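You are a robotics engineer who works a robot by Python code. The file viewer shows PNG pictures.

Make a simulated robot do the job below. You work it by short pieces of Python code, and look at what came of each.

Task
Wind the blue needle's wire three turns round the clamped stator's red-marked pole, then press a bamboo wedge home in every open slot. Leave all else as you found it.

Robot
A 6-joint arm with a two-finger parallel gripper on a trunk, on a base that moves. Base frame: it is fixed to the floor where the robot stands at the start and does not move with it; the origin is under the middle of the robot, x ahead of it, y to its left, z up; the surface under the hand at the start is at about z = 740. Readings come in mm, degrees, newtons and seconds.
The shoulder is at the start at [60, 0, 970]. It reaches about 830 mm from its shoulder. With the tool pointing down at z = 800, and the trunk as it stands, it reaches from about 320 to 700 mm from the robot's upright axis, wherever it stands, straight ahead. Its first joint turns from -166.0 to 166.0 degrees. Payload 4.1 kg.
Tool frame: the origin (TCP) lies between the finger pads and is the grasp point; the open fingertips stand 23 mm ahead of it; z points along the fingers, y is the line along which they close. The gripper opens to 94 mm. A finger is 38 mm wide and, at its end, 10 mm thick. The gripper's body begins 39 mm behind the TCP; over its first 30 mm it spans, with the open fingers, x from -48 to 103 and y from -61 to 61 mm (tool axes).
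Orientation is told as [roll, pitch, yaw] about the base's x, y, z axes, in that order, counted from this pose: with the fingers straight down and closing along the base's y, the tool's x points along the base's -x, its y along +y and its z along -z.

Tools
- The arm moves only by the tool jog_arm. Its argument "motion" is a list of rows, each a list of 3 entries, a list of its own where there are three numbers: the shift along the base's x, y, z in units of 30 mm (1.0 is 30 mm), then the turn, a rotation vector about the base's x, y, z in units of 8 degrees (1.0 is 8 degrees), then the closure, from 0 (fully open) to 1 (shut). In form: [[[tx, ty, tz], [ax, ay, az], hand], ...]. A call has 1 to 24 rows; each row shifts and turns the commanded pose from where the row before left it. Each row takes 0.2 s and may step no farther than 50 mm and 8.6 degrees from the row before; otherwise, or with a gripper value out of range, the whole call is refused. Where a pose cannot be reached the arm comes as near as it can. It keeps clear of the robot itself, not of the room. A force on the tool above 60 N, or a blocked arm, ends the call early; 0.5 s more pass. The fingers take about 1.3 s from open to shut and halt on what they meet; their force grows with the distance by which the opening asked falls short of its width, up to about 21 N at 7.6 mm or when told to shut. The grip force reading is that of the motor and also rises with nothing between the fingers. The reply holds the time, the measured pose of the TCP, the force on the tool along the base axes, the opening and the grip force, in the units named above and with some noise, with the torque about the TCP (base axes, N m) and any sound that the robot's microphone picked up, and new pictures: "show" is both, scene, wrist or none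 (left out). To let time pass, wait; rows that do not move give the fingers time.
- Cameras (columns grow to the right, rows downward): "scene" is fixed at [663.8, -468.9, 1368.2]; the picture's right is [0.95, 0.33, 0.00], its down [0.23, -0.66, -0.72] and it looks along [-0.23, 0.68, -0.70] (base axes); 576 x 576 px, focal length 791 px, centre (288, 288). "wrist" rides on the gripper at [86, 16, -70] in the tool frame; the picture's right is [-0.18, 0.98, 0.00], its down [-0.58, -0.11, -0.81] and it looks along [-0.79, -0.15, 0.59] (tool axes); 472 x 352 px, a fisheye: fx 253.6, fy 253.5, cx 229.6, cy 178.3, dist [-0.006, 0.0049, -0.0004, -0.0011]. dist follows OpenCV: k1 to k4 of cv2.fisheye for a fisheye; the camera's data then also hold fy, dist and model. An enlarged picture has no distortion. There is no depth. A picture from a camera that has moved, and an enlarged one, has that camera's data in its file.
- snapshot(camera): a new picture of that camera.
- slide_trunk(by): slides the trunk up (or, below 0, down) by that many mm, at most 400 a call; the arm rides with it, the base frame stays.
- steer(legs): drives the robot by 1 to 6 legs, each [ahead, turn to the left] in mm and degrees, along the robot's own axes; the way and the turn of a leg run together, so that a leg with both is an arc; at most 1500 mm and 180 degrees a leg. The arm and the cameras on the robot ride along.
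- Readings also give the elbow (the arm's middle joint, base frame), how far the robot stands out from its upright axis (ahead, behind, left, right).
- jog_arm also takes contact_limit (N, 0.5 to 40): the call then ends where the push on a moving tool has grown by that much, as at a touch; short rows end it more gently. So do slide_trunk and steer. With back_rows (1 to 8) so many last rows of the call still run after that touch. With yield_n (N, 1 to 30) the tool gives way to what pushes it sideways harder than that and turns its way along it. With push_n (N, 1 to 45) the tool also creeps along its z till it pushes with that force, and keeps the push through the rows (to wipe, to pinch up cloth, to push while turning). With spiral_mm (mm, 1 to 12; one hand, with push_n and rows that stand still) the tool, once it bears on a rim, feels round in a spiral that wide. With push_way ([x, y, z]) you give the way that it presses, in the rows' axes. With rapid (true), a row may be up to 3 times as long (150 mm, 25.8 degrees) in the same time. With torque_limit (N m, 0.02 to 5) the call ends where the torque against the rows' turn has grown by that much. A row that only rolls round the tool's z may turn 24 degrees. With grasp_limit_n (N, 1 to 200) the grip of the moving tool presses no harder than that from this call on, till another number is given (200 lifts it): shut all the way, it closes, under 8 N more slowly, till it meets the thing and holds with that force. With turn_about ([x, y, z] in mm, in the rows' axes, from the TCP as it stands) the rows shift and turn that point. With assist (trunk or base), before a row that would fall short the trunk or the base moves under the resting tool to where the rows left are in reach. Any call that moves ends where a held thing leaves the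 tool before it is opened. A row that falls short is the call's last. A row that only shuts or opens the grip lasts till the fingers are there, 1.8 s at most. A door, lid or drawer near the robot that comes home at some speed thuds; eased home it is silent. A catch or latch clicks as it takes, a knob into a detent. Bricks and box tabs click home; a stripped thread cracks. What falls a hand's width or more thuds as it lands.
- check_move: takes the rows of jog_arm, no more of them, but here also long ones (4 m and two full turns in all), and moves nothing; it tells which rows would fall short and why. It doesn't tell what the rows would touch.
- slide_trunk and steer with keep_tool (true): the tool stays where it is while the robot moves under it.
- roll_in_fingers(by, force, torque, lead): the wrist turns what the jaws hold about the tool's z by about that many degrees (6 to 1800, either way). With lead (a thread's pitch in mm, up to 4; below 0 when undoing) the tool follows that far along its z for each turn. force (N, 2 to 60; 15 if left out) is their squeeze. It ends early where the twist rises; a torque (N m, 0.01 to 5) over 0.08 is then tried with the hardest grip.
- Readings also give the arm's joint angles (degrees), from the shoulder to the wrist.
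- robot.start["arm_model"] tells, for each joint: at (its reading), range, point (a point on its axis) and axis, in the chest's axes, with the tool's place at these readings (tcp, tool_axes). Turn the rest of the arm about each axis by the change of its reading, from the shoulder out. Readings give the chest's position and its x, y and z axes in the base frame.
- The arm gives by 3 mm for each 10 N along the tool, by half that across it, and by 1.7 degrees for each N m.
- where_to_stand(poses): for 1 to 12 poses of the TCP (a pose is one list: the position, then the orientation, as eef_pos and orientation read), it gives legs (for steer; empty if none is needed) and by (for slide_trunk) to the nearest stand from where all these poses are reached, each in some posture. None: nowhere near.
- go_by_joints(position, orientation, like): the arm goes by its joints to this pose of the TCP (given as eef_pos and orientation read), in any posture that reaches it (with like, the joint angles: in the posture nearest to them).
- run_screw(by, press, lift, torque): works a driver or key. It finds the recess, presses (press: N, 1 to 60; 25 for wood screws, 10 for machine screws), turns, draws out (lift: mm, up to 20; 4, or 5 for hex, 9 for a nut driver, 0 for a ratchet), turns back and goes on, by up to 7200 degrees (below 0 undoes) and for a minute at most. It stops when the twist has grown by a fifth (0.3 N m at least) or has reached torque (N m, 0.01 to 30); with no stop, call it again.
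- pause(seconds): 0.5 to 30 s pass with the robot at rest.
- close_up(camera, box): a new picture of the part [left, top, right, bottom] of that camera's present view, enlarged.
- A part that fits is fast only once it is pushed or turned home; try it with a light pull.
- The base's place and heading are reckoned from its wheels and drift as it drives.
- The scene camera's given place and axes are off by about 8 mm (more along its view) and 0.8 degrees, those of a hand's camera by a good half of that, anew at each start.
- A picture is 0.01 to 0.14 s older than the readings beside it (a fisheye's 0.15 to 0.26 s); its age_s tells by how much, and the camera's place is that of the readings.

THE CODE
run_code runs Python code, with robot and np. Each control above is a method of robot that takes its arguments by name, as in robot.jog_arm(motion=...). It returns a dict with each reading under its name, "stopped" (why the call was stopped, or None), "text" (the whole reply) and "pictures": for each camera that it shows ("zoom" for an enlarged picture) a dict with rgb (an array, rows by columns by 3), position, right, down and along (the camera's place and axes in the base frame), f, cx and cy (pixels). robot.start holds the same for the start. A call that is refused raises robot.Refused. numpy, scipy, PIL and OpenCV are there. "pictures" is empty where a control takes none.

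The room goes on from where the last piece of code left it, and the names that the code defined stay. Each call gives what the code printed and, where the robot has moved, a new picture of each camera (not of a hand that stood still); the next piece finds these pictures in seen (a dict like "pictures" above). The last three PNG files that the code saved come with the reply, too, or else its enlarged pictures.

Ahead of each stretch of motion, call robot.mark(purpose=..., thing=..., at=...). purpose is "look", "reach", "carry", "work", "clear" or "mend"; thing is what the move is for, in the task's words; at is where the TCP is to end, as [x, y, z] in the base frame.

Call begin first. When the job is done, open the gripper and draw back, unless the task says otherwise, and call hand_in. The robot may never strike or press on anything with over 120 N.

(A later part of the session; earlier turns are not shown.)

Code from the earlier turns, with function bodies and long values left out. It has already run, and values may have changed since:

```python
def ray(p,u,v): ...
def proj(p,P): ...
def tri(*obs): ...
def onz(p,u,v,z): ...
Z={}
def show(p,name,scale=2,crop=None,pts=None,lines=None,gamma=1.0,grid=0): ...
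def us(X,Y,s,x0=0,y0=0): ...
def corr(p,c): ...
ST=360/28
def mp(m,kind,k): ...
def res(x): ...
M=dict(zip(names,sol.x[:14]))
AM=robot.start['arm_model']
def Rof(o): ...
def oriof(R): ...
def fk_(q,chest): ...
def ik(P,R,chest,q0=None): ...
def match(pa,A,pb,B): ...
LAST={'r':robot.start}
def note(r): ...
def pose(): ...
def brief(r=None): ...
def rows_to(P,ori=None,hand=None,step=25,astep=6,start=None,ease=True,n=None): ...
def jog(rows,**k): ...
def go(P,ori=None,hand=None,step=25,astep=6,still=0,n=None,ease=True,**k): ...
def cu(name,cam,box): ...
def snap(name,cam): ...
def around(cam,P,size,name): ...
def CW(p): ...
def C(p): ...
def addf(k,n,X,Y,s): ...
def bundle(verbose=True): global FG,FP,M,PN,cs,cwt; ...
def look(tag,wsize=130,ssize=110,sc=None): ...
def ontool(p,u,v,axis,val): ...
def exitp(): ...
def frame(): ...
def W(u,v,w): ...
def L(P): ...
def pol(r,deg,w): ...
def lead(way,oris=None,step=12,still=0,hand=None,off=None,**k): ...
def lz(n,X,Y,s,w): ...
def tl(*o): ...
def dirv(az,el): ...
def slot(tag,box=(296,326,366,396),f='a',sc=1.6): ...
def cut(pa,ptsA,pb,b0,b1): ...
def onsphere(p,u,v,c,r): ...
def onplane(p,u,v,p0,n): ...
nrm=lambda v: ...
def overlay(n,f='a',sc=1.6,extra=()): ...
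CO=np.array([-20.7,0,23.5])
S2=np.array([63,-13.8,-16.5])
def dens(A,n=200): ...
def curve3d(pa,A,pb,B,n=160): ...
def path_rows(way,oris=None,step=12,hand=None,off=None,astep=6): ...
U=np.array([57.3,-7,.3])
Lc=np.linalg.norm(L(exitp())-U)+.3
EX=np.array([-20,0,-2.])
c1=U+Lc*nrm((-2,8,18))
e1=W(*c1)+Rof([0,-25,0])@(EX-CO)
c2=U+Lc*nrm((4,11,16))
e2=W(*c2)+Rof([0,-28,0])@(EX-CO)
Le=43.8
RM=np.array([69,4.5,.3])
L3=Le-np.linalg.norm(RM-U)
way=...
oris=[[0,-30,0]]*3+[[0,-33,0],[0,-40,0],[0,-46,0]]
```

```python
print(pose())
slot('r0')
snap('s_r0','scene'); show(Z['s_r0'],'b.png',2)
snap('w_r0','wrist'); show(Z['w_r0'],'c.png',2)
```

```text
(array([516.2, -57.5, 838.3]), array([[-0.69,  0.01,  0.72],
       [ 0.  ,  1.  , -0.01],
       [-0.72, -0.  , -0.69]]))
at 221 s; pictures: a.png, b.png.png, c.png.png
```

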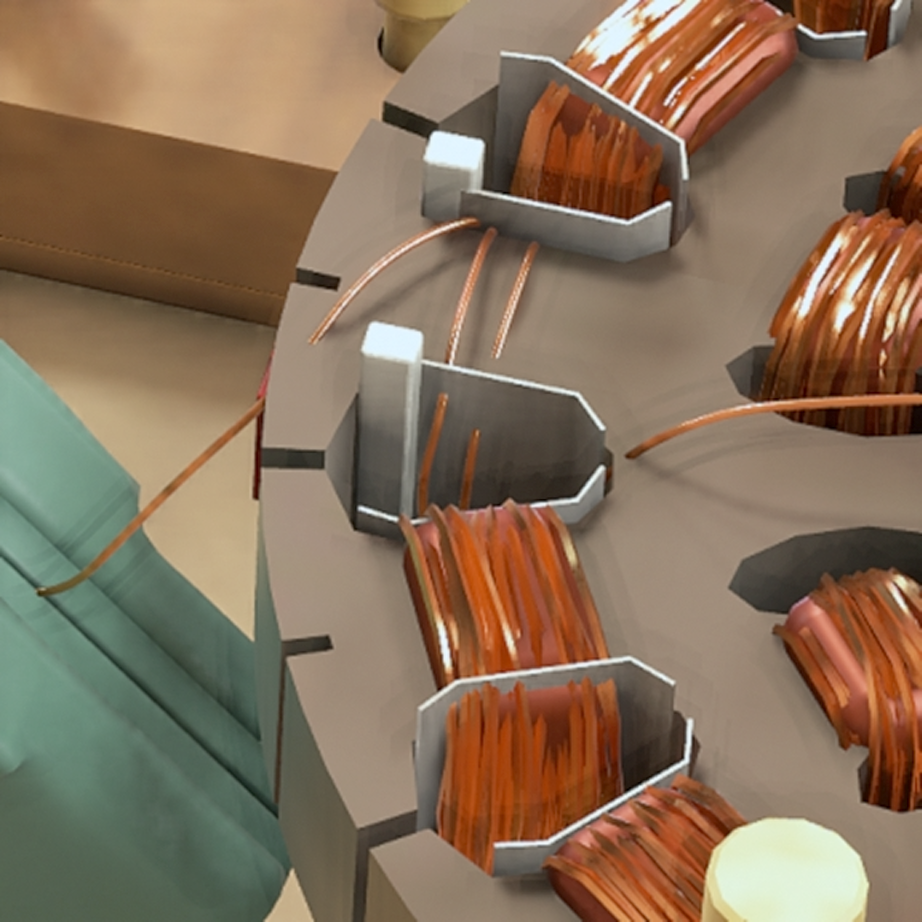

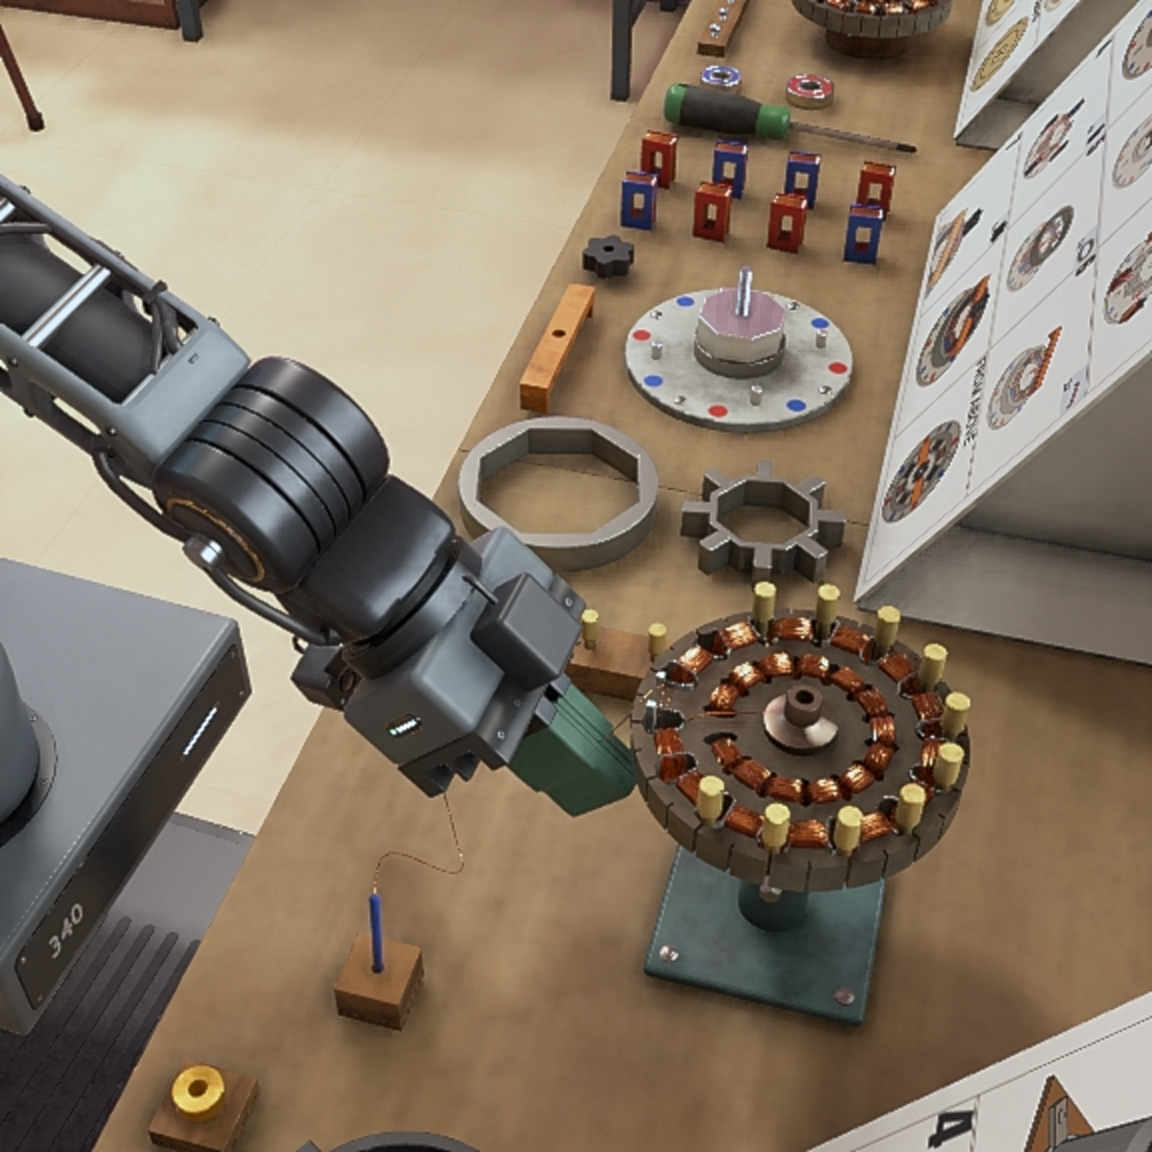

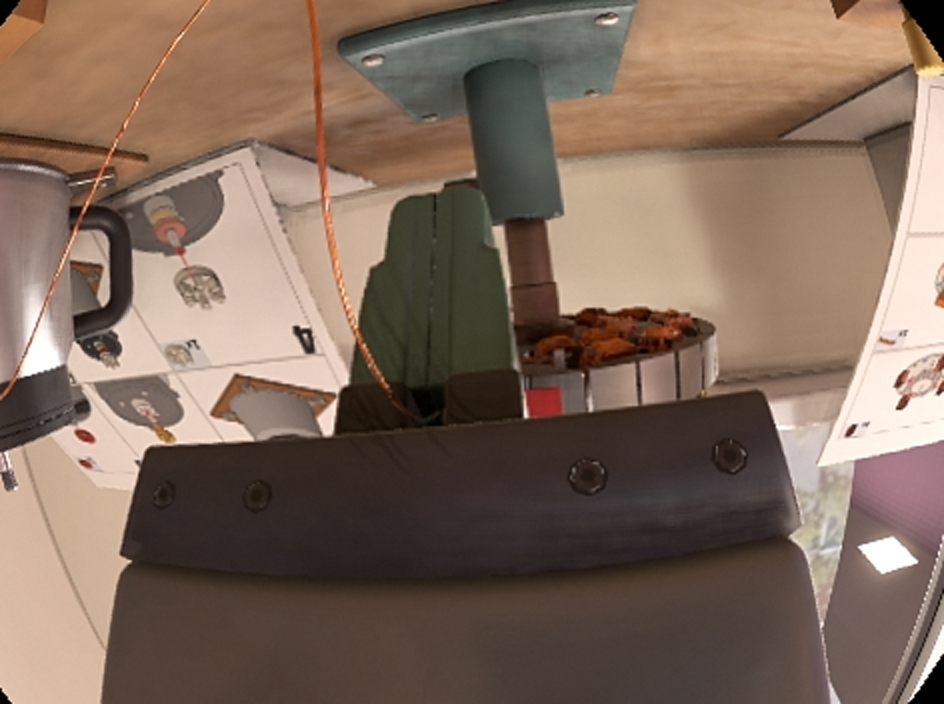

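```python
P,R=pose()
end=P-R[:,2]*62
robot.mark(purpose='clear',thing="blue needle's wire",at=[float(x) for x in end])
d=-R[:,2]/30
h=0.72
rows=[[[0,0,0],[0,0,0],h]]+[[list(d*s),[0,0,0],h] for s in (2,5,9,13,14,12,7)]
r=jog(rows);brief(r)
slot('r1',box=(270,310,370,410))
snap('s_r1','scene'); show(Z['s_r1'],'b',2)
snap('w_r1','wrist'); show(Z['w_r1'],'c',2)
```

```text
t 223.7 pos [471.6, -57.9, 880.2] ori [-0.4, -46.0, -0.3] F [0.7, 0.1, 0.7] w 25.9 g 0.0 q [11.1, -15.1, 0.0, 117.9, 14.0, 32.4, -19.5] stop None
at 224 s; pictures: scene, wrist, a.png, b.png, c.png
```

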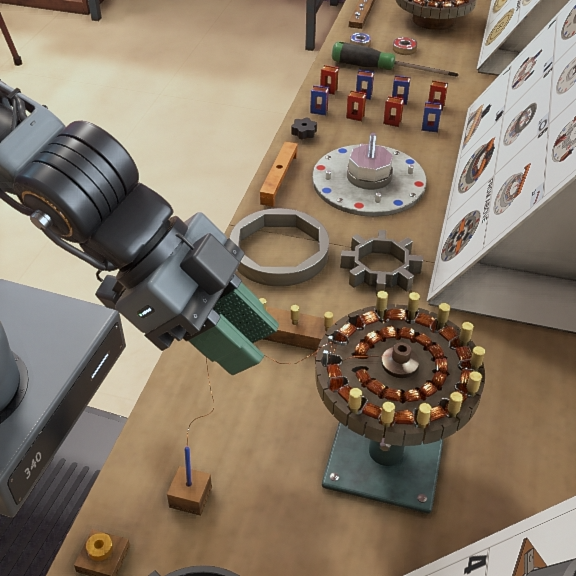

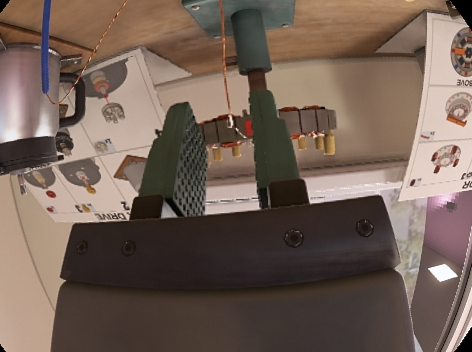

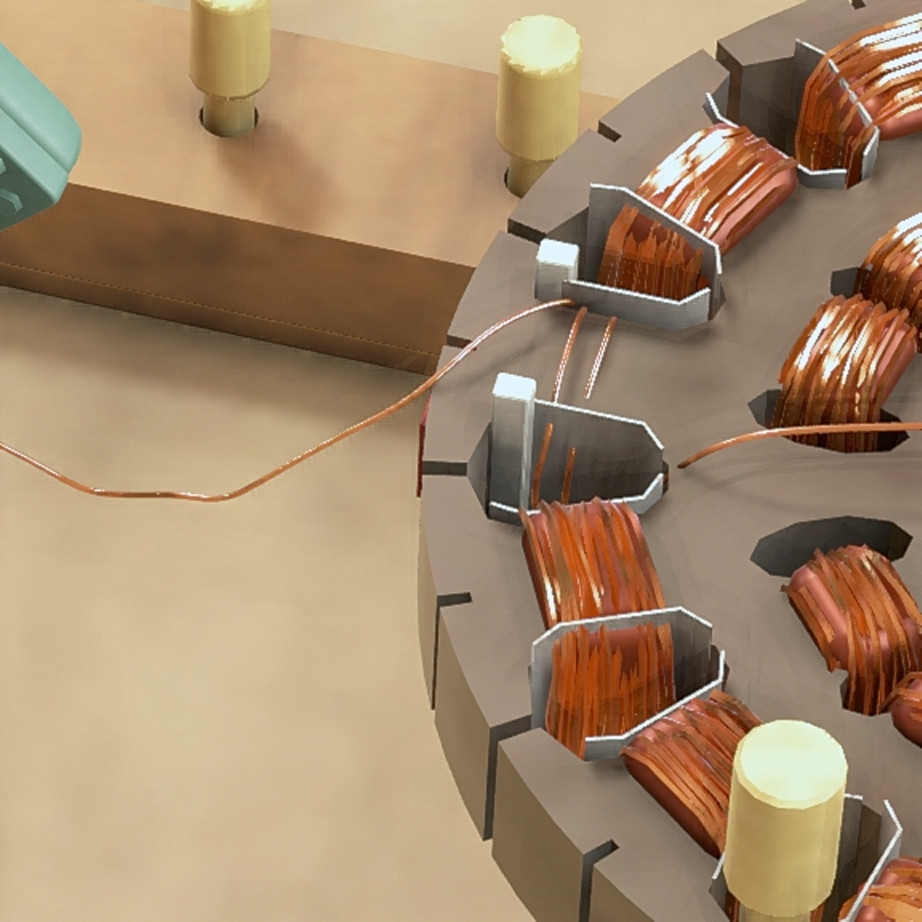

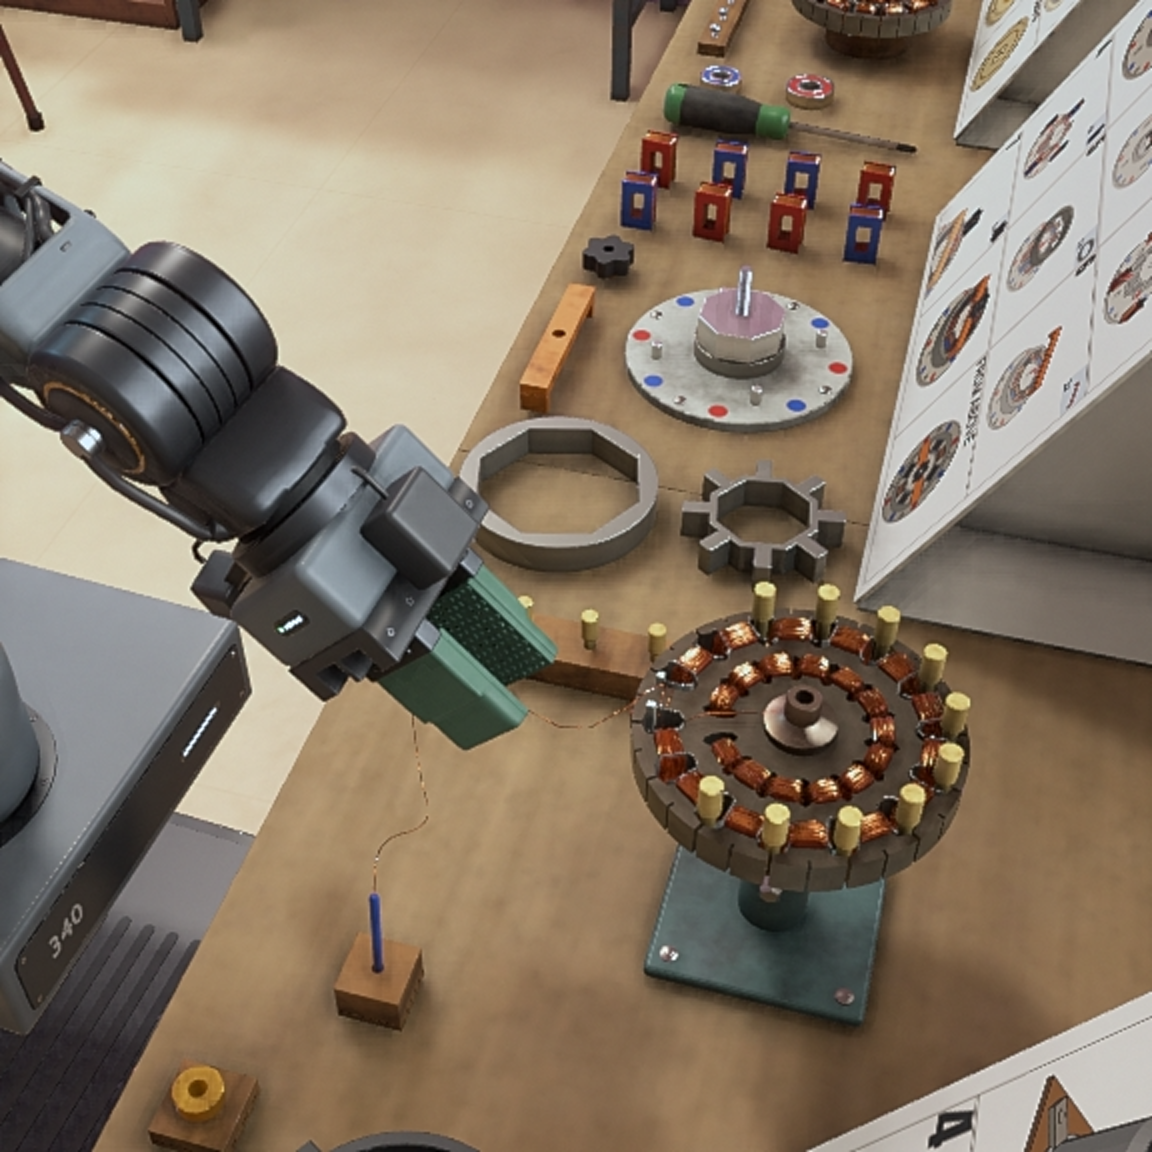

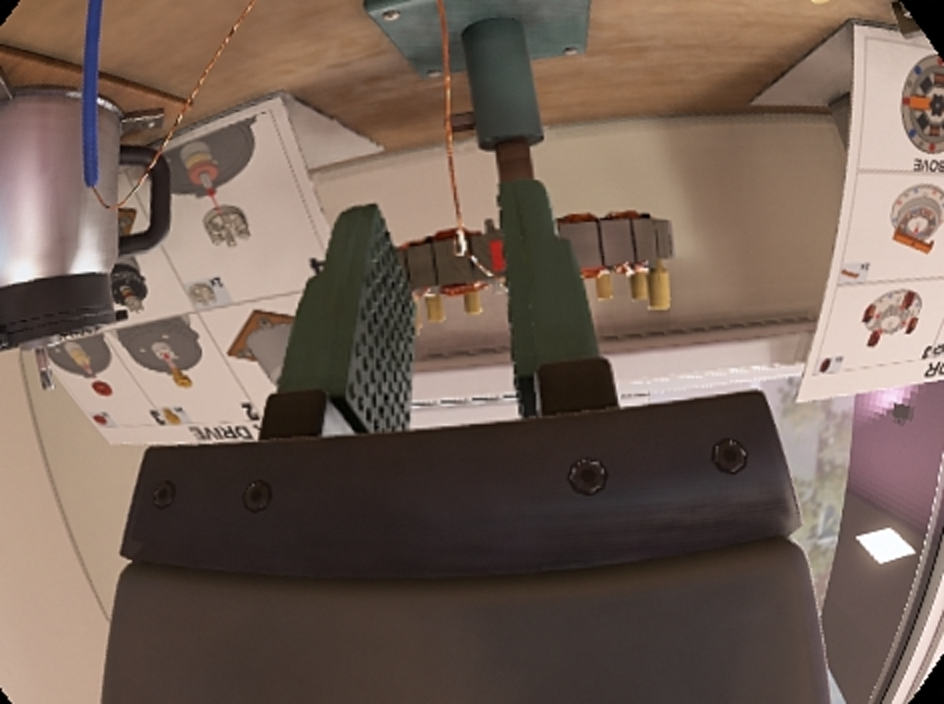

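```python
print(AM['range'] if 'range' in AM else AM)
r=LAST['r'];print({k:v for k,v in r.items() if k not in('pictures','text')})
for k in (-3,-1,1,3): print(k,pol(61.3,k*ST,0),M)
cu('s_rack1','scene',[250,285,350,385]);show(Z['s_rack1'],'a',1.6)
cu('w_tail1','wrist',[170,70,300,200]);show(Z['w_tail1'],'b',2)
```

```text
[[-164.0, 164.0], [-84.0, 118.0], [0.0, 0.0], [2.0, 147.0], [-164.0, 164.0], [-115.0, 115.0], [-172.0, 172.0]]
{'stopped': None, 'clock': 223.7, 'eef_pos': [471.6, -57.9, 880.2], 'orientation': [-0.4, -46.0, -0.3], 'force': [0.7, 0.1, 0.7], 'moment': [0.0, 0.03, 0.02], 'width': 25.9, 'grip_force': 0.0, 'joint angles': [11.1, -15.1, 0.0, 117.9, 14.0, 32.4, -19.5], 'elbow': [16.4, 10.1, 1042.6], "joints allow a turn about the tool's z of": [190.0, -150.0], 'trunk travel left (down, up)': [-162.0, 428.0], 'robot x, y, heading': [-0.4, 2.3, -0.1], 'stands out': [502.0, 255.0, 274.0, 268.0], 'chest position': [-0.4, -0.4, 732.5], 'chest axes': [[1.0, 0.0, 0.0], [0.0, 1.0, 0.0], [0.0, 0.0, 1.0]]}
-3 [557.85  -3.14 873.82] {'cx': 608.1676765362091, 'cy': -38.15207801117024, 'zt': 873.8241764030971, 'ph': 183.74020848358606, 'R': 68.85449400662071, 'H': 15.913370165992916, 'rsi': 65.0779042354572, 'rni': 66.087852922916, 'rw': 61.31591950069836, 'hw': 19.89294383127873, 'hh': 18.94046211628159, 'pr': 60.718820827746086, 'pt': 8.349250145478488, 'hp': 5.221781324378239}
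-1 [547.64 -28.44 873.82] {'cx': 608.1676765362091, 'cy': -38.15207801117024, 'zt': 873.8241764030971, 'ph': 183.74020848358606, 'R': 68.85449400662071, 'H': 15.913370165992916, 'rsi': 65.0779042354572, 'rni': 66.087852922916, 'rw': 61.31591950069836, 'hw': 19.89294383127873, 'hh': 18.94046211628159, 'pr': 60.718820827746086, 'pt': 8.349250145478488, 'hp': 5.221781324378239}
1 [549.42 -55.66 873.82] {'cx': 608.1676765362091, 'cy': -38.15207801117024, 'zt': 873.8241764030971, 'ph': 183.74020848358606, 'R': 68.85449400662071, 'H': 15.913370165992916, 'rsi': 65.0779042354572, 'rni': 66.087852922916, 'rw': 61.31591950069836, 'hw': 19.89294383127873, 'hh': 18.94046211628159, 'pr': 60.718820827746086, 'pt': 8.349250145478488, 'hp': 5.221781324378239}
3 [562.84 -79.42 873.82] {'cx': 608.1676765362091, 'cy': -38.15207801117024, 'zt': 873.8241764030971, 'ph': 183.74020848358606, 'R': 68.85449400662071, 'H': 15.913370165992916, 'rsi': 65.0779042354572, 'rni': 66.087852922916, 'rw': 61.31591950069836, 'hw': 19.89294383127873, 'hh': 18.94046211628159, 'pr': 60.718820827746086, 'pt': 8.349250145478488, 'hp': 5.221781324378239}
at 224 s; pictures: a.png, b.png
```

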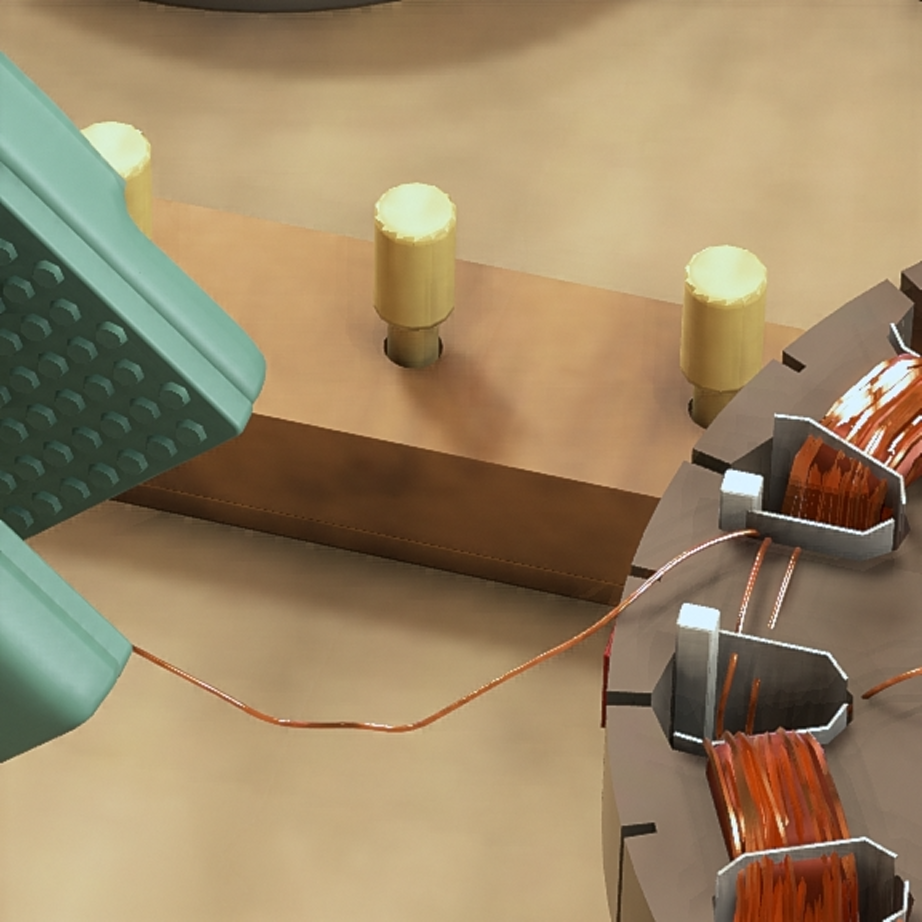

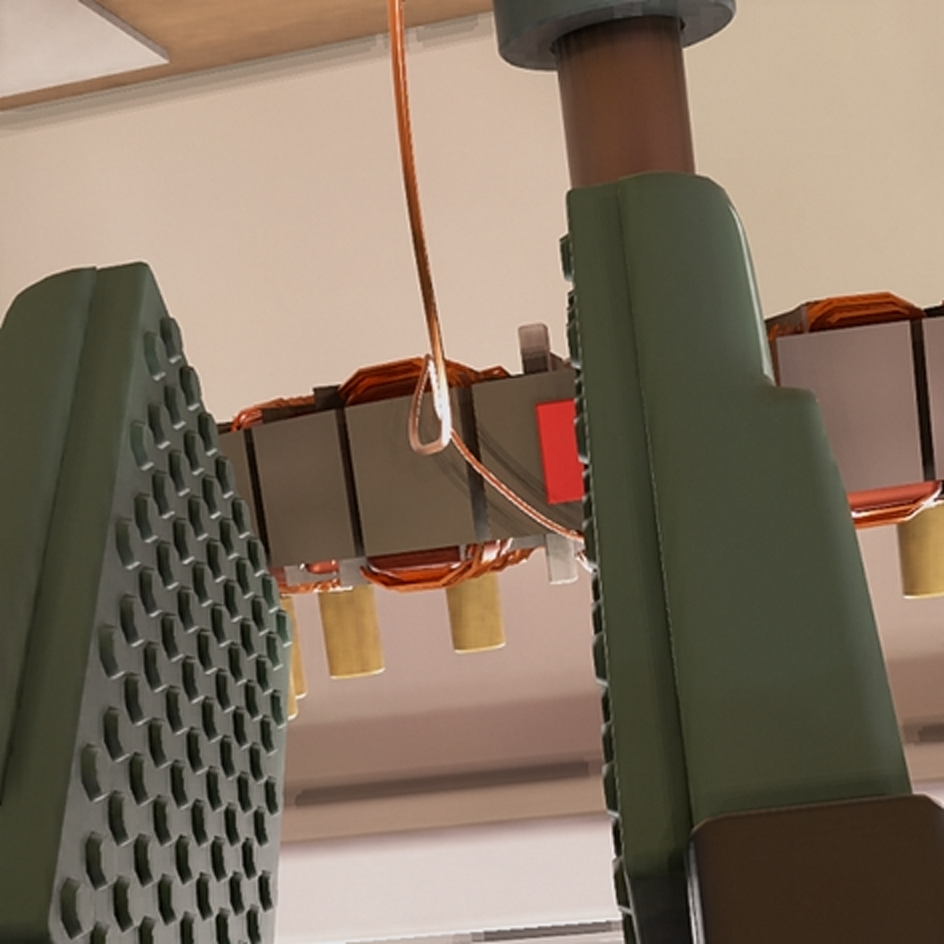

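```python
robot.mark(purpose='reach',thing='bamboo wedge',at=[514,81,797])
O=[0,0,0]
r=lead([[474,-52,903],[490,20,905],[511,76,856],[514,81.2,823]],[[0,-37,0],[0,-12,0],[0,0,0],[0,0,0]],step=22,off=O,hand=0.76)
snap('s_r2','scene'); 
around('scene',[514,81,790],70,'s_k4');show(Z['s_k4'],'a',1.6)
around('wrist',[514,81,790],130,'w_k4');show(Z['w_k4'],'b',2)
slot('r2',box=(200,300,380,480),f='c',sc=1.8)
```

```text
t 226.5 pos [514.3, 82.7, 822.7] ori [0.3, -0.5, 0.2] F [-0.2, -0.6, -0.3] w 23.1 g 0.1 q [-10.3, 16.2, 0.0, 83.6, 0.1, 79.6, 10.1] stop None
exit local [  65.84 -125.47  -48.95] base [534.28  82.76 824.87]
at 226 s; pictures: scene, wrist, a.png, b.png, c.png
```

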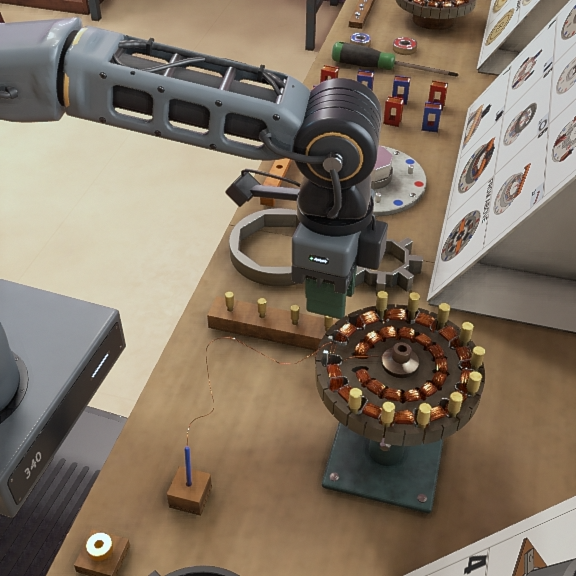

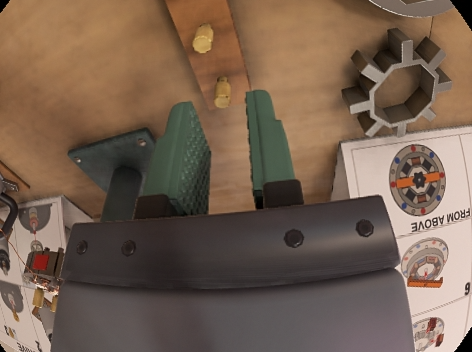

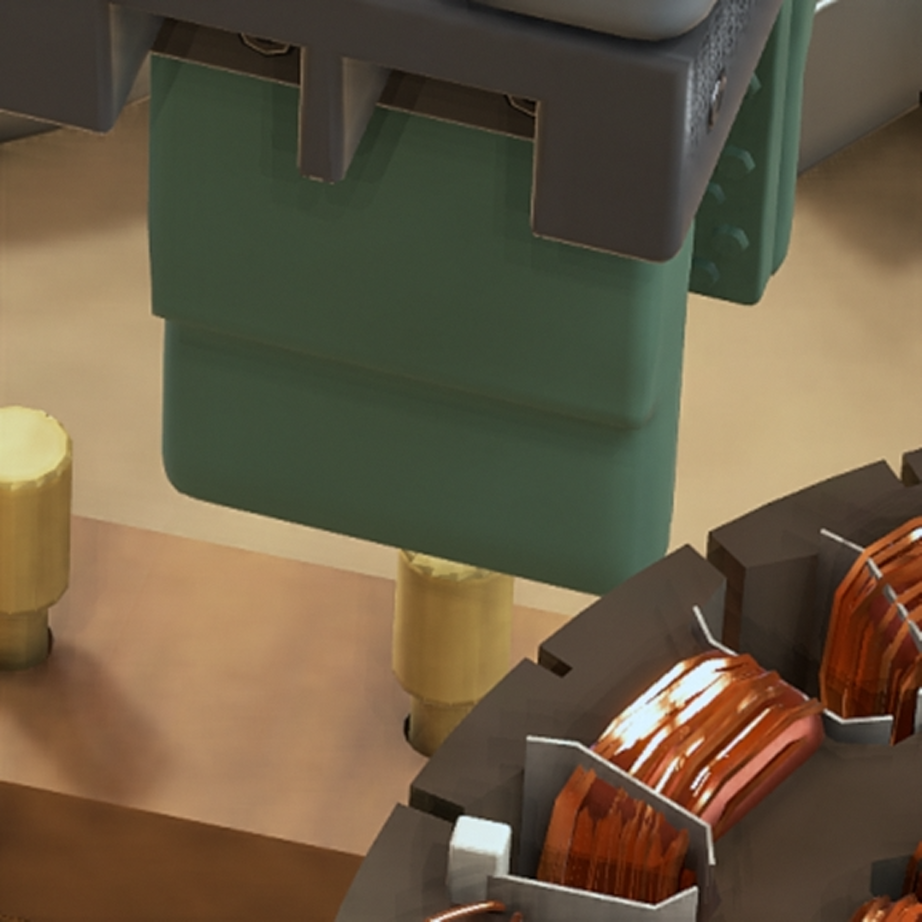

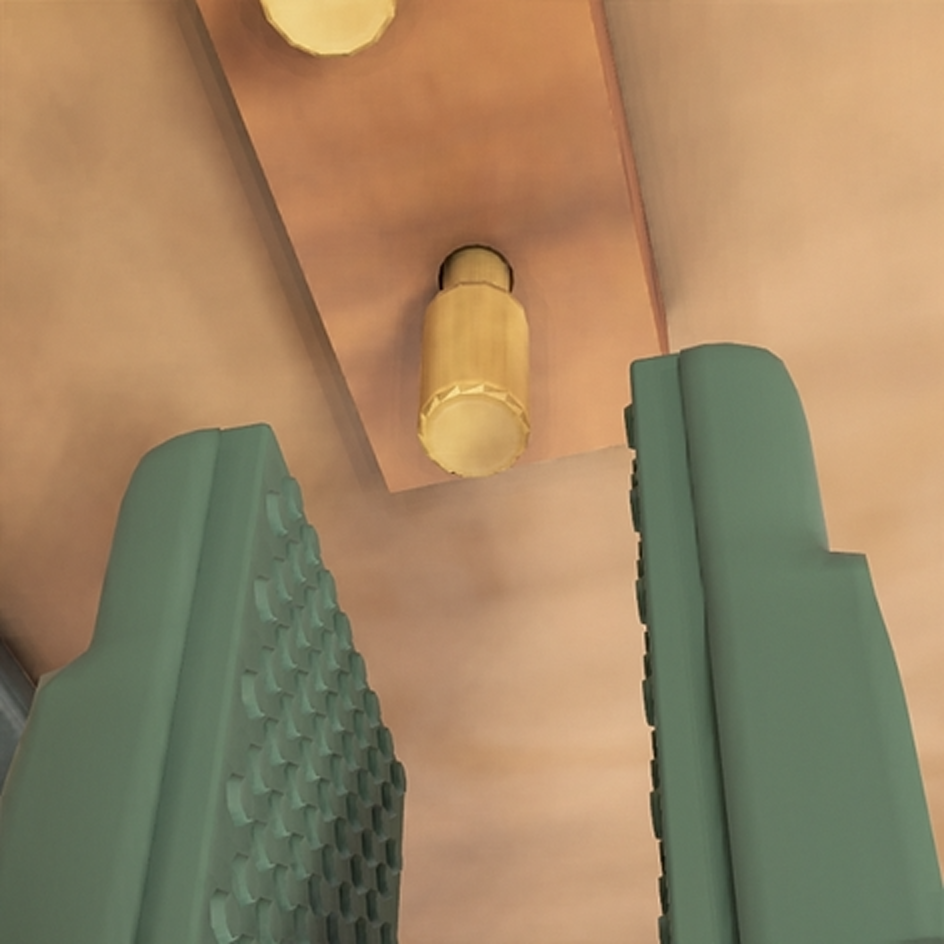

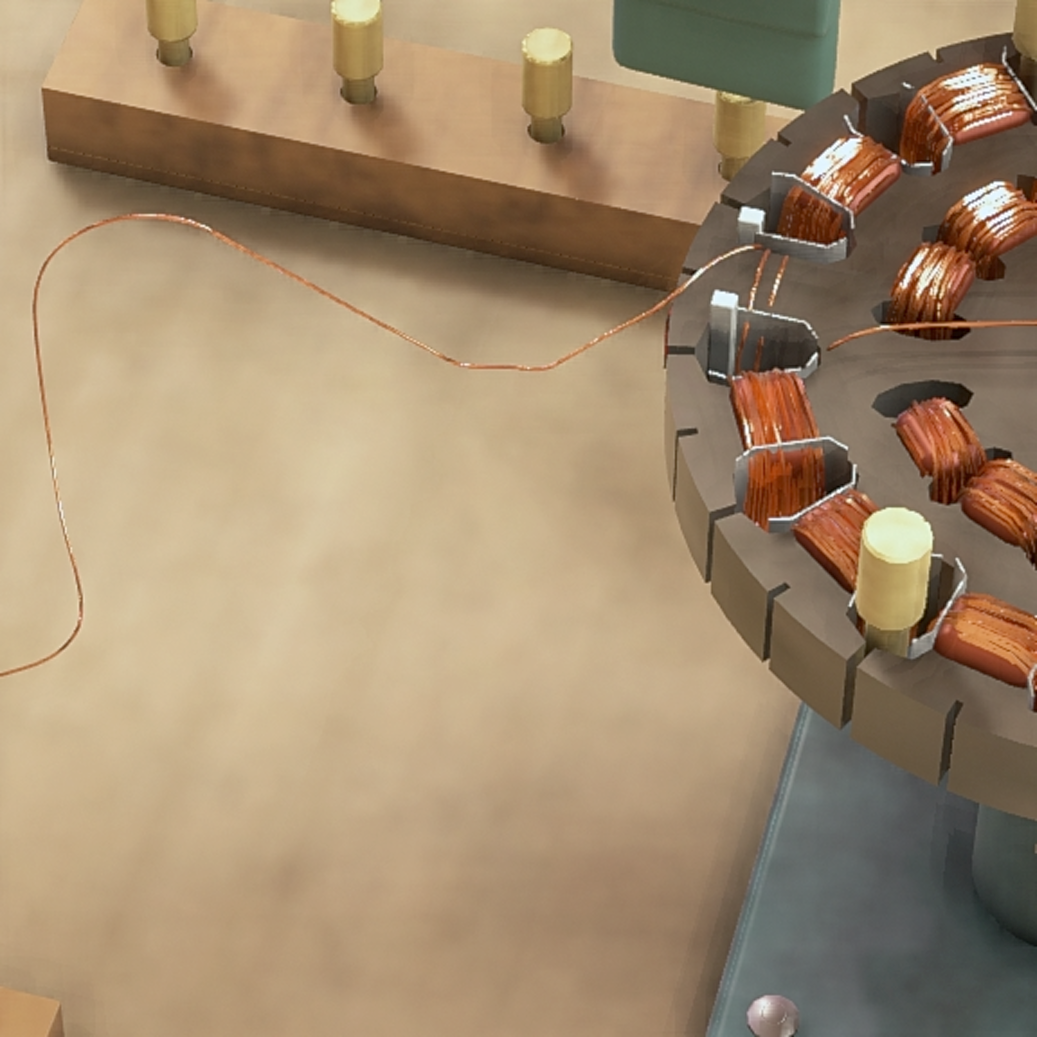

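```python
X,e=tri((C('w_k4'),*us(473.5,432,2)),(C('s_rack1'),*us(726,272,1.6)));print('head',X,e)
P,R=pose();print('in tool',R.T@(X-P))
print('wrist on z',onz(C('w_k4'),*us(473.5,432,2),782.3), 'hole',onz(C('w_k4'),*us(476,276,2),762))
print('pad corners',ontool('w_k4',*us(270,424,2),2,23),ontool('w_k4',*us(632,361,2),2,23))
def fingers(P,R,w):
    out=[]
    for sy in(-1,1):
        for y in (w/2+.5,w/2+10):
            out.append([P+R@[x,sy*y,z] for x,z in((-18.9,-10),(-18.9,23),(18.9,23),(18.9,-10))])
    return out
def circ(c,r,n=24): 
    t=np.linspace(0,2*np.pi,n+1);return np.array(c)+r*np.c_[np.cos(t),np.sin(t),0*t]
for n,f,s in(('s_k4','a',1.6),('w_k4','b',2)):
    q=C(n);ls=[proj(q,np.array(l)) for l in fingers(P,R,23.1)]+[proj(q,circ(X,4.25)),proj(q,circ(X-[0,0,14],4.25))]
    show(Z[n],f,s,lines=ls)
cu('s_rack2','scene',[215,280,315,380]);show(Z['s_rack2'],'c',1.6)
```

```text
head [513.41  81.21 781.2 ] [0.96, 0.96]
in tool [ 1.26 -1.71 41.48]
wrist on z [511.67  80.85 782.3 ] hole [510.48  81.18 762.  ]
pad corners [ 18.69 -12.76  23.  ] [19.   12.27 23.  ]
at 226 s; pictures: a.png, b.png, c.png
```

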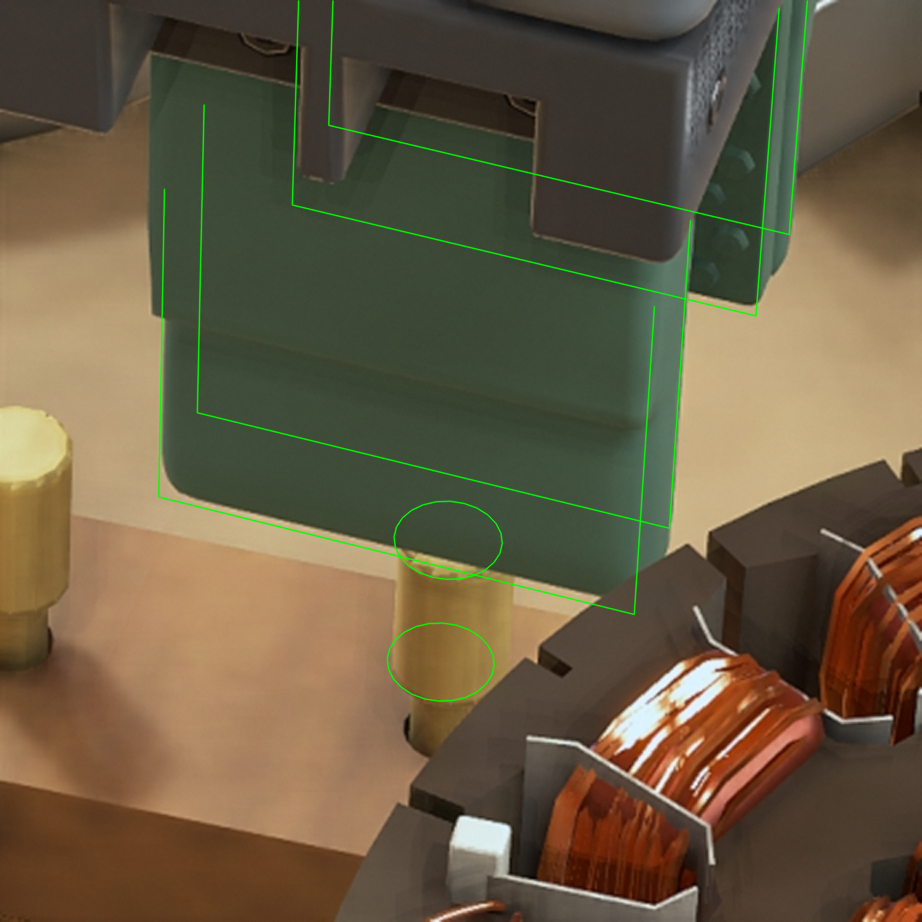

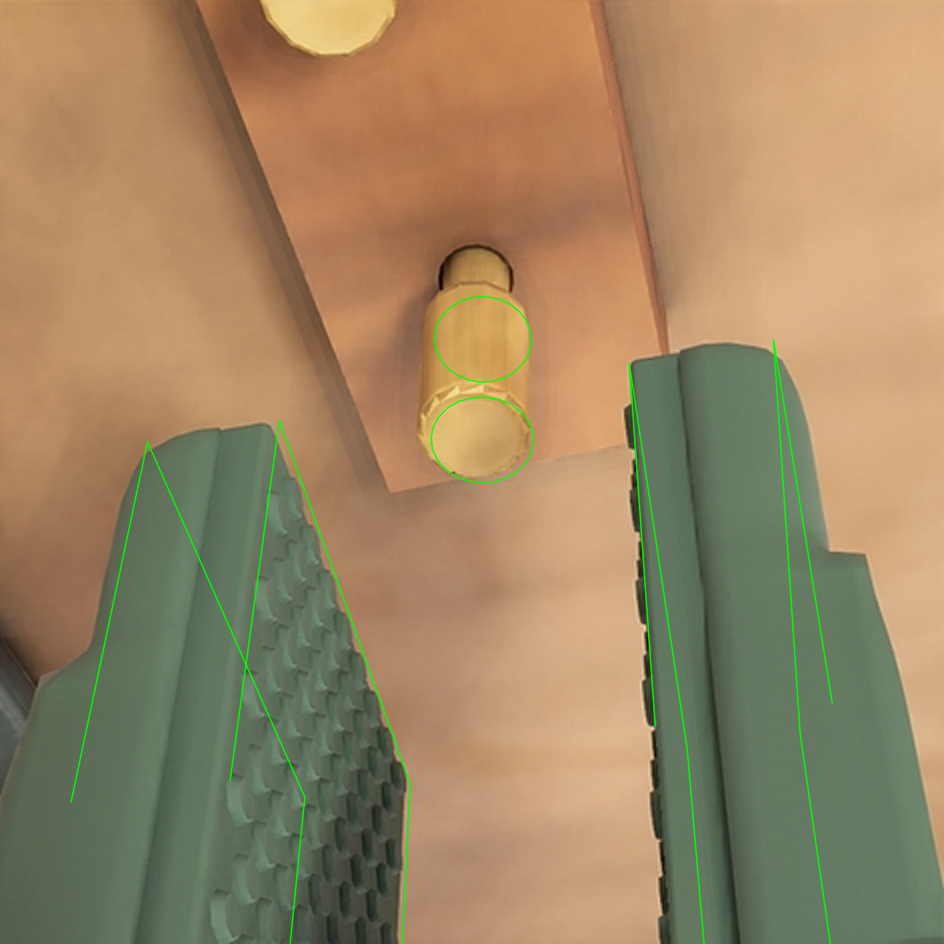

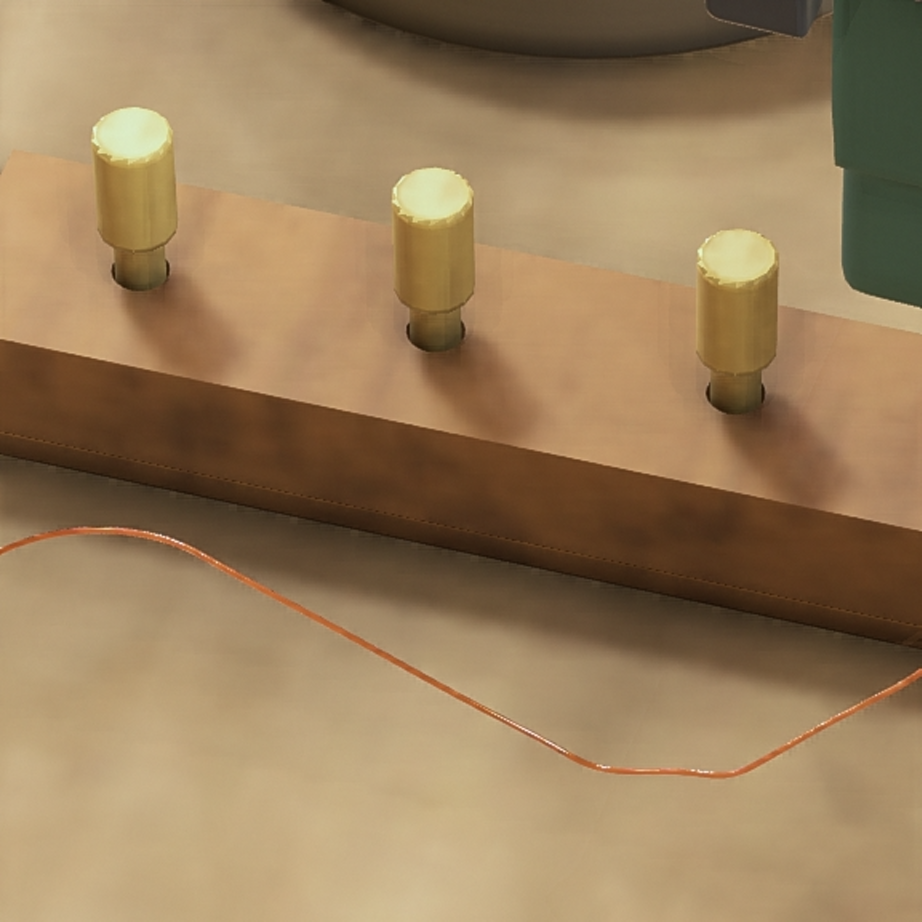

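```python
robot.mark(purpose='reach',thing='bamboo wedge',at=[514,80.8,794.5])
r=go([514,80.8,794.5],[0,0,0],hand=0.8,step=14)
r=jog([[[0,0,0],[0,0,0],1.0]]);brief(r)
around('wrist',[514,81,775],130,'w_g4');show(Z['w_g4'],'a',2)
around('scene',[514,81,775],70,'s_g4');show(Z['s_g4'],'b',1.6)
```

```text
t 227.8 pos [512.9, 80.6, 793.8] ori [0.0, 0.0, 0.1] F [-0.6, -0.3, 0.4] w 19.0 g 0.0 q [-10.0, 16.9, 0.0, 87.4, 0.0, 75.6, 9.9] stop None
t 228.6 pos [512.9, 80.6, 793.8] ori [0.0, 0.1, -0.3] F [-0.2, 0.1, -0.4] w 8.3 g 20.8 q [-10.0, 16.9, 0.0, 87.4, 0.0, 75.6, 10.4] stop None
at 229 s; pictures: scene, wrist, a.png, b.png
```

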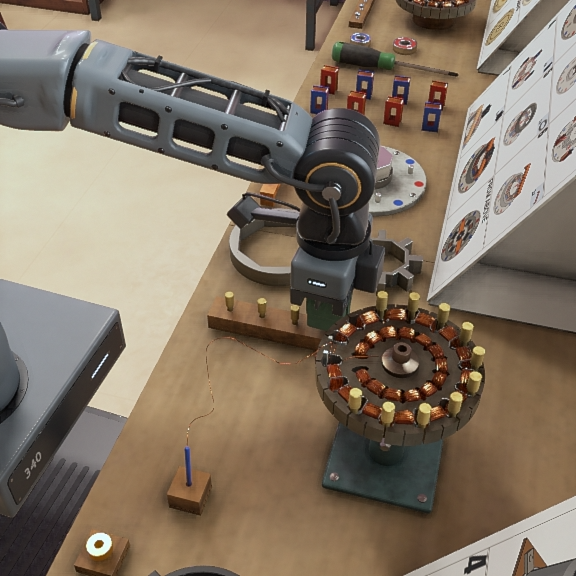

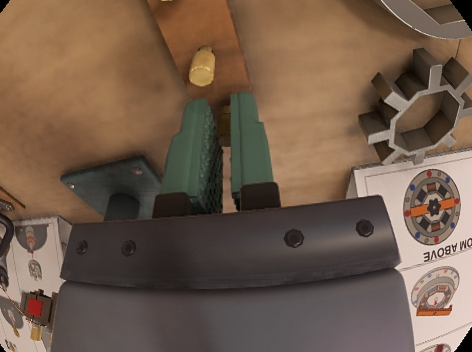

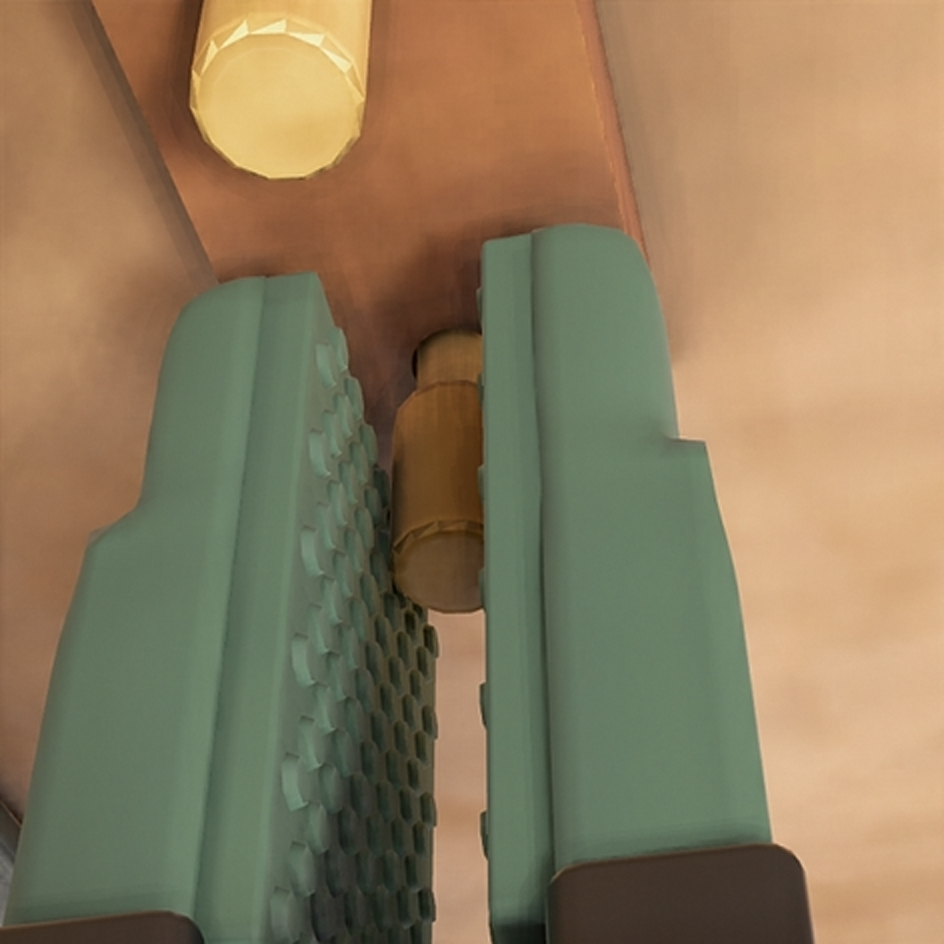

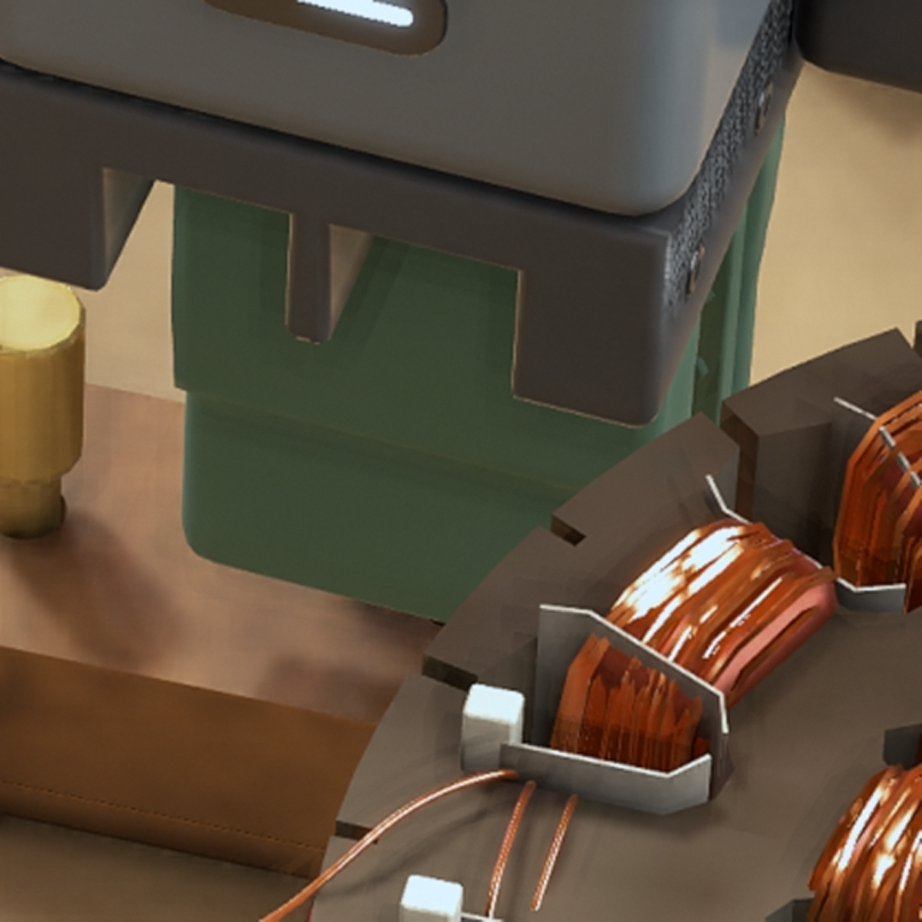

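```python
def yaw_of(k): return M['ph']-180+k*ST
k=-3;T=pol(61.3,k*ST,0);yw=yaw_of(k)
robot.mark(purpose='carry',thing='bamboo wedge',at=[float(T[0]),float(T[1]),905.5])
P,R=pose()
r=lead([[P[0],P[1],P[2]+14],[P[0],P[1],P[2]+30],[520,66,890],[544,22,936],[T[0],T[1],938]],[[0,0,0],[0,0,0],[0,0,yw*.3],[0,0,yw*.85],[0,0,yw]],step=18,off=O)
around('wrist',T+[0,0,10],110,'w_h1');show(Z['w_h1'],'a',2)
around('scene',T+[0,0,10],64,'s_h1');show(Z['s_h1'],'b',1.6,gamma=.8)
```

```text
t 231.5 pos [559.5, -4.7, 939.9] ori [0.0, 0.1, -34.7] F [-0.5, -0.6, 1.5] w 8.3 g 20.5 q [0.6, 29.9, 0.0, 43.3, 0.1, 106.8, 34.1] stop None
exit local [ 30.71 -24.12  68.04] base [575.95 -16.09 941.87]
at 231 s; pictures: scene, wrist, a.png, b.png
```

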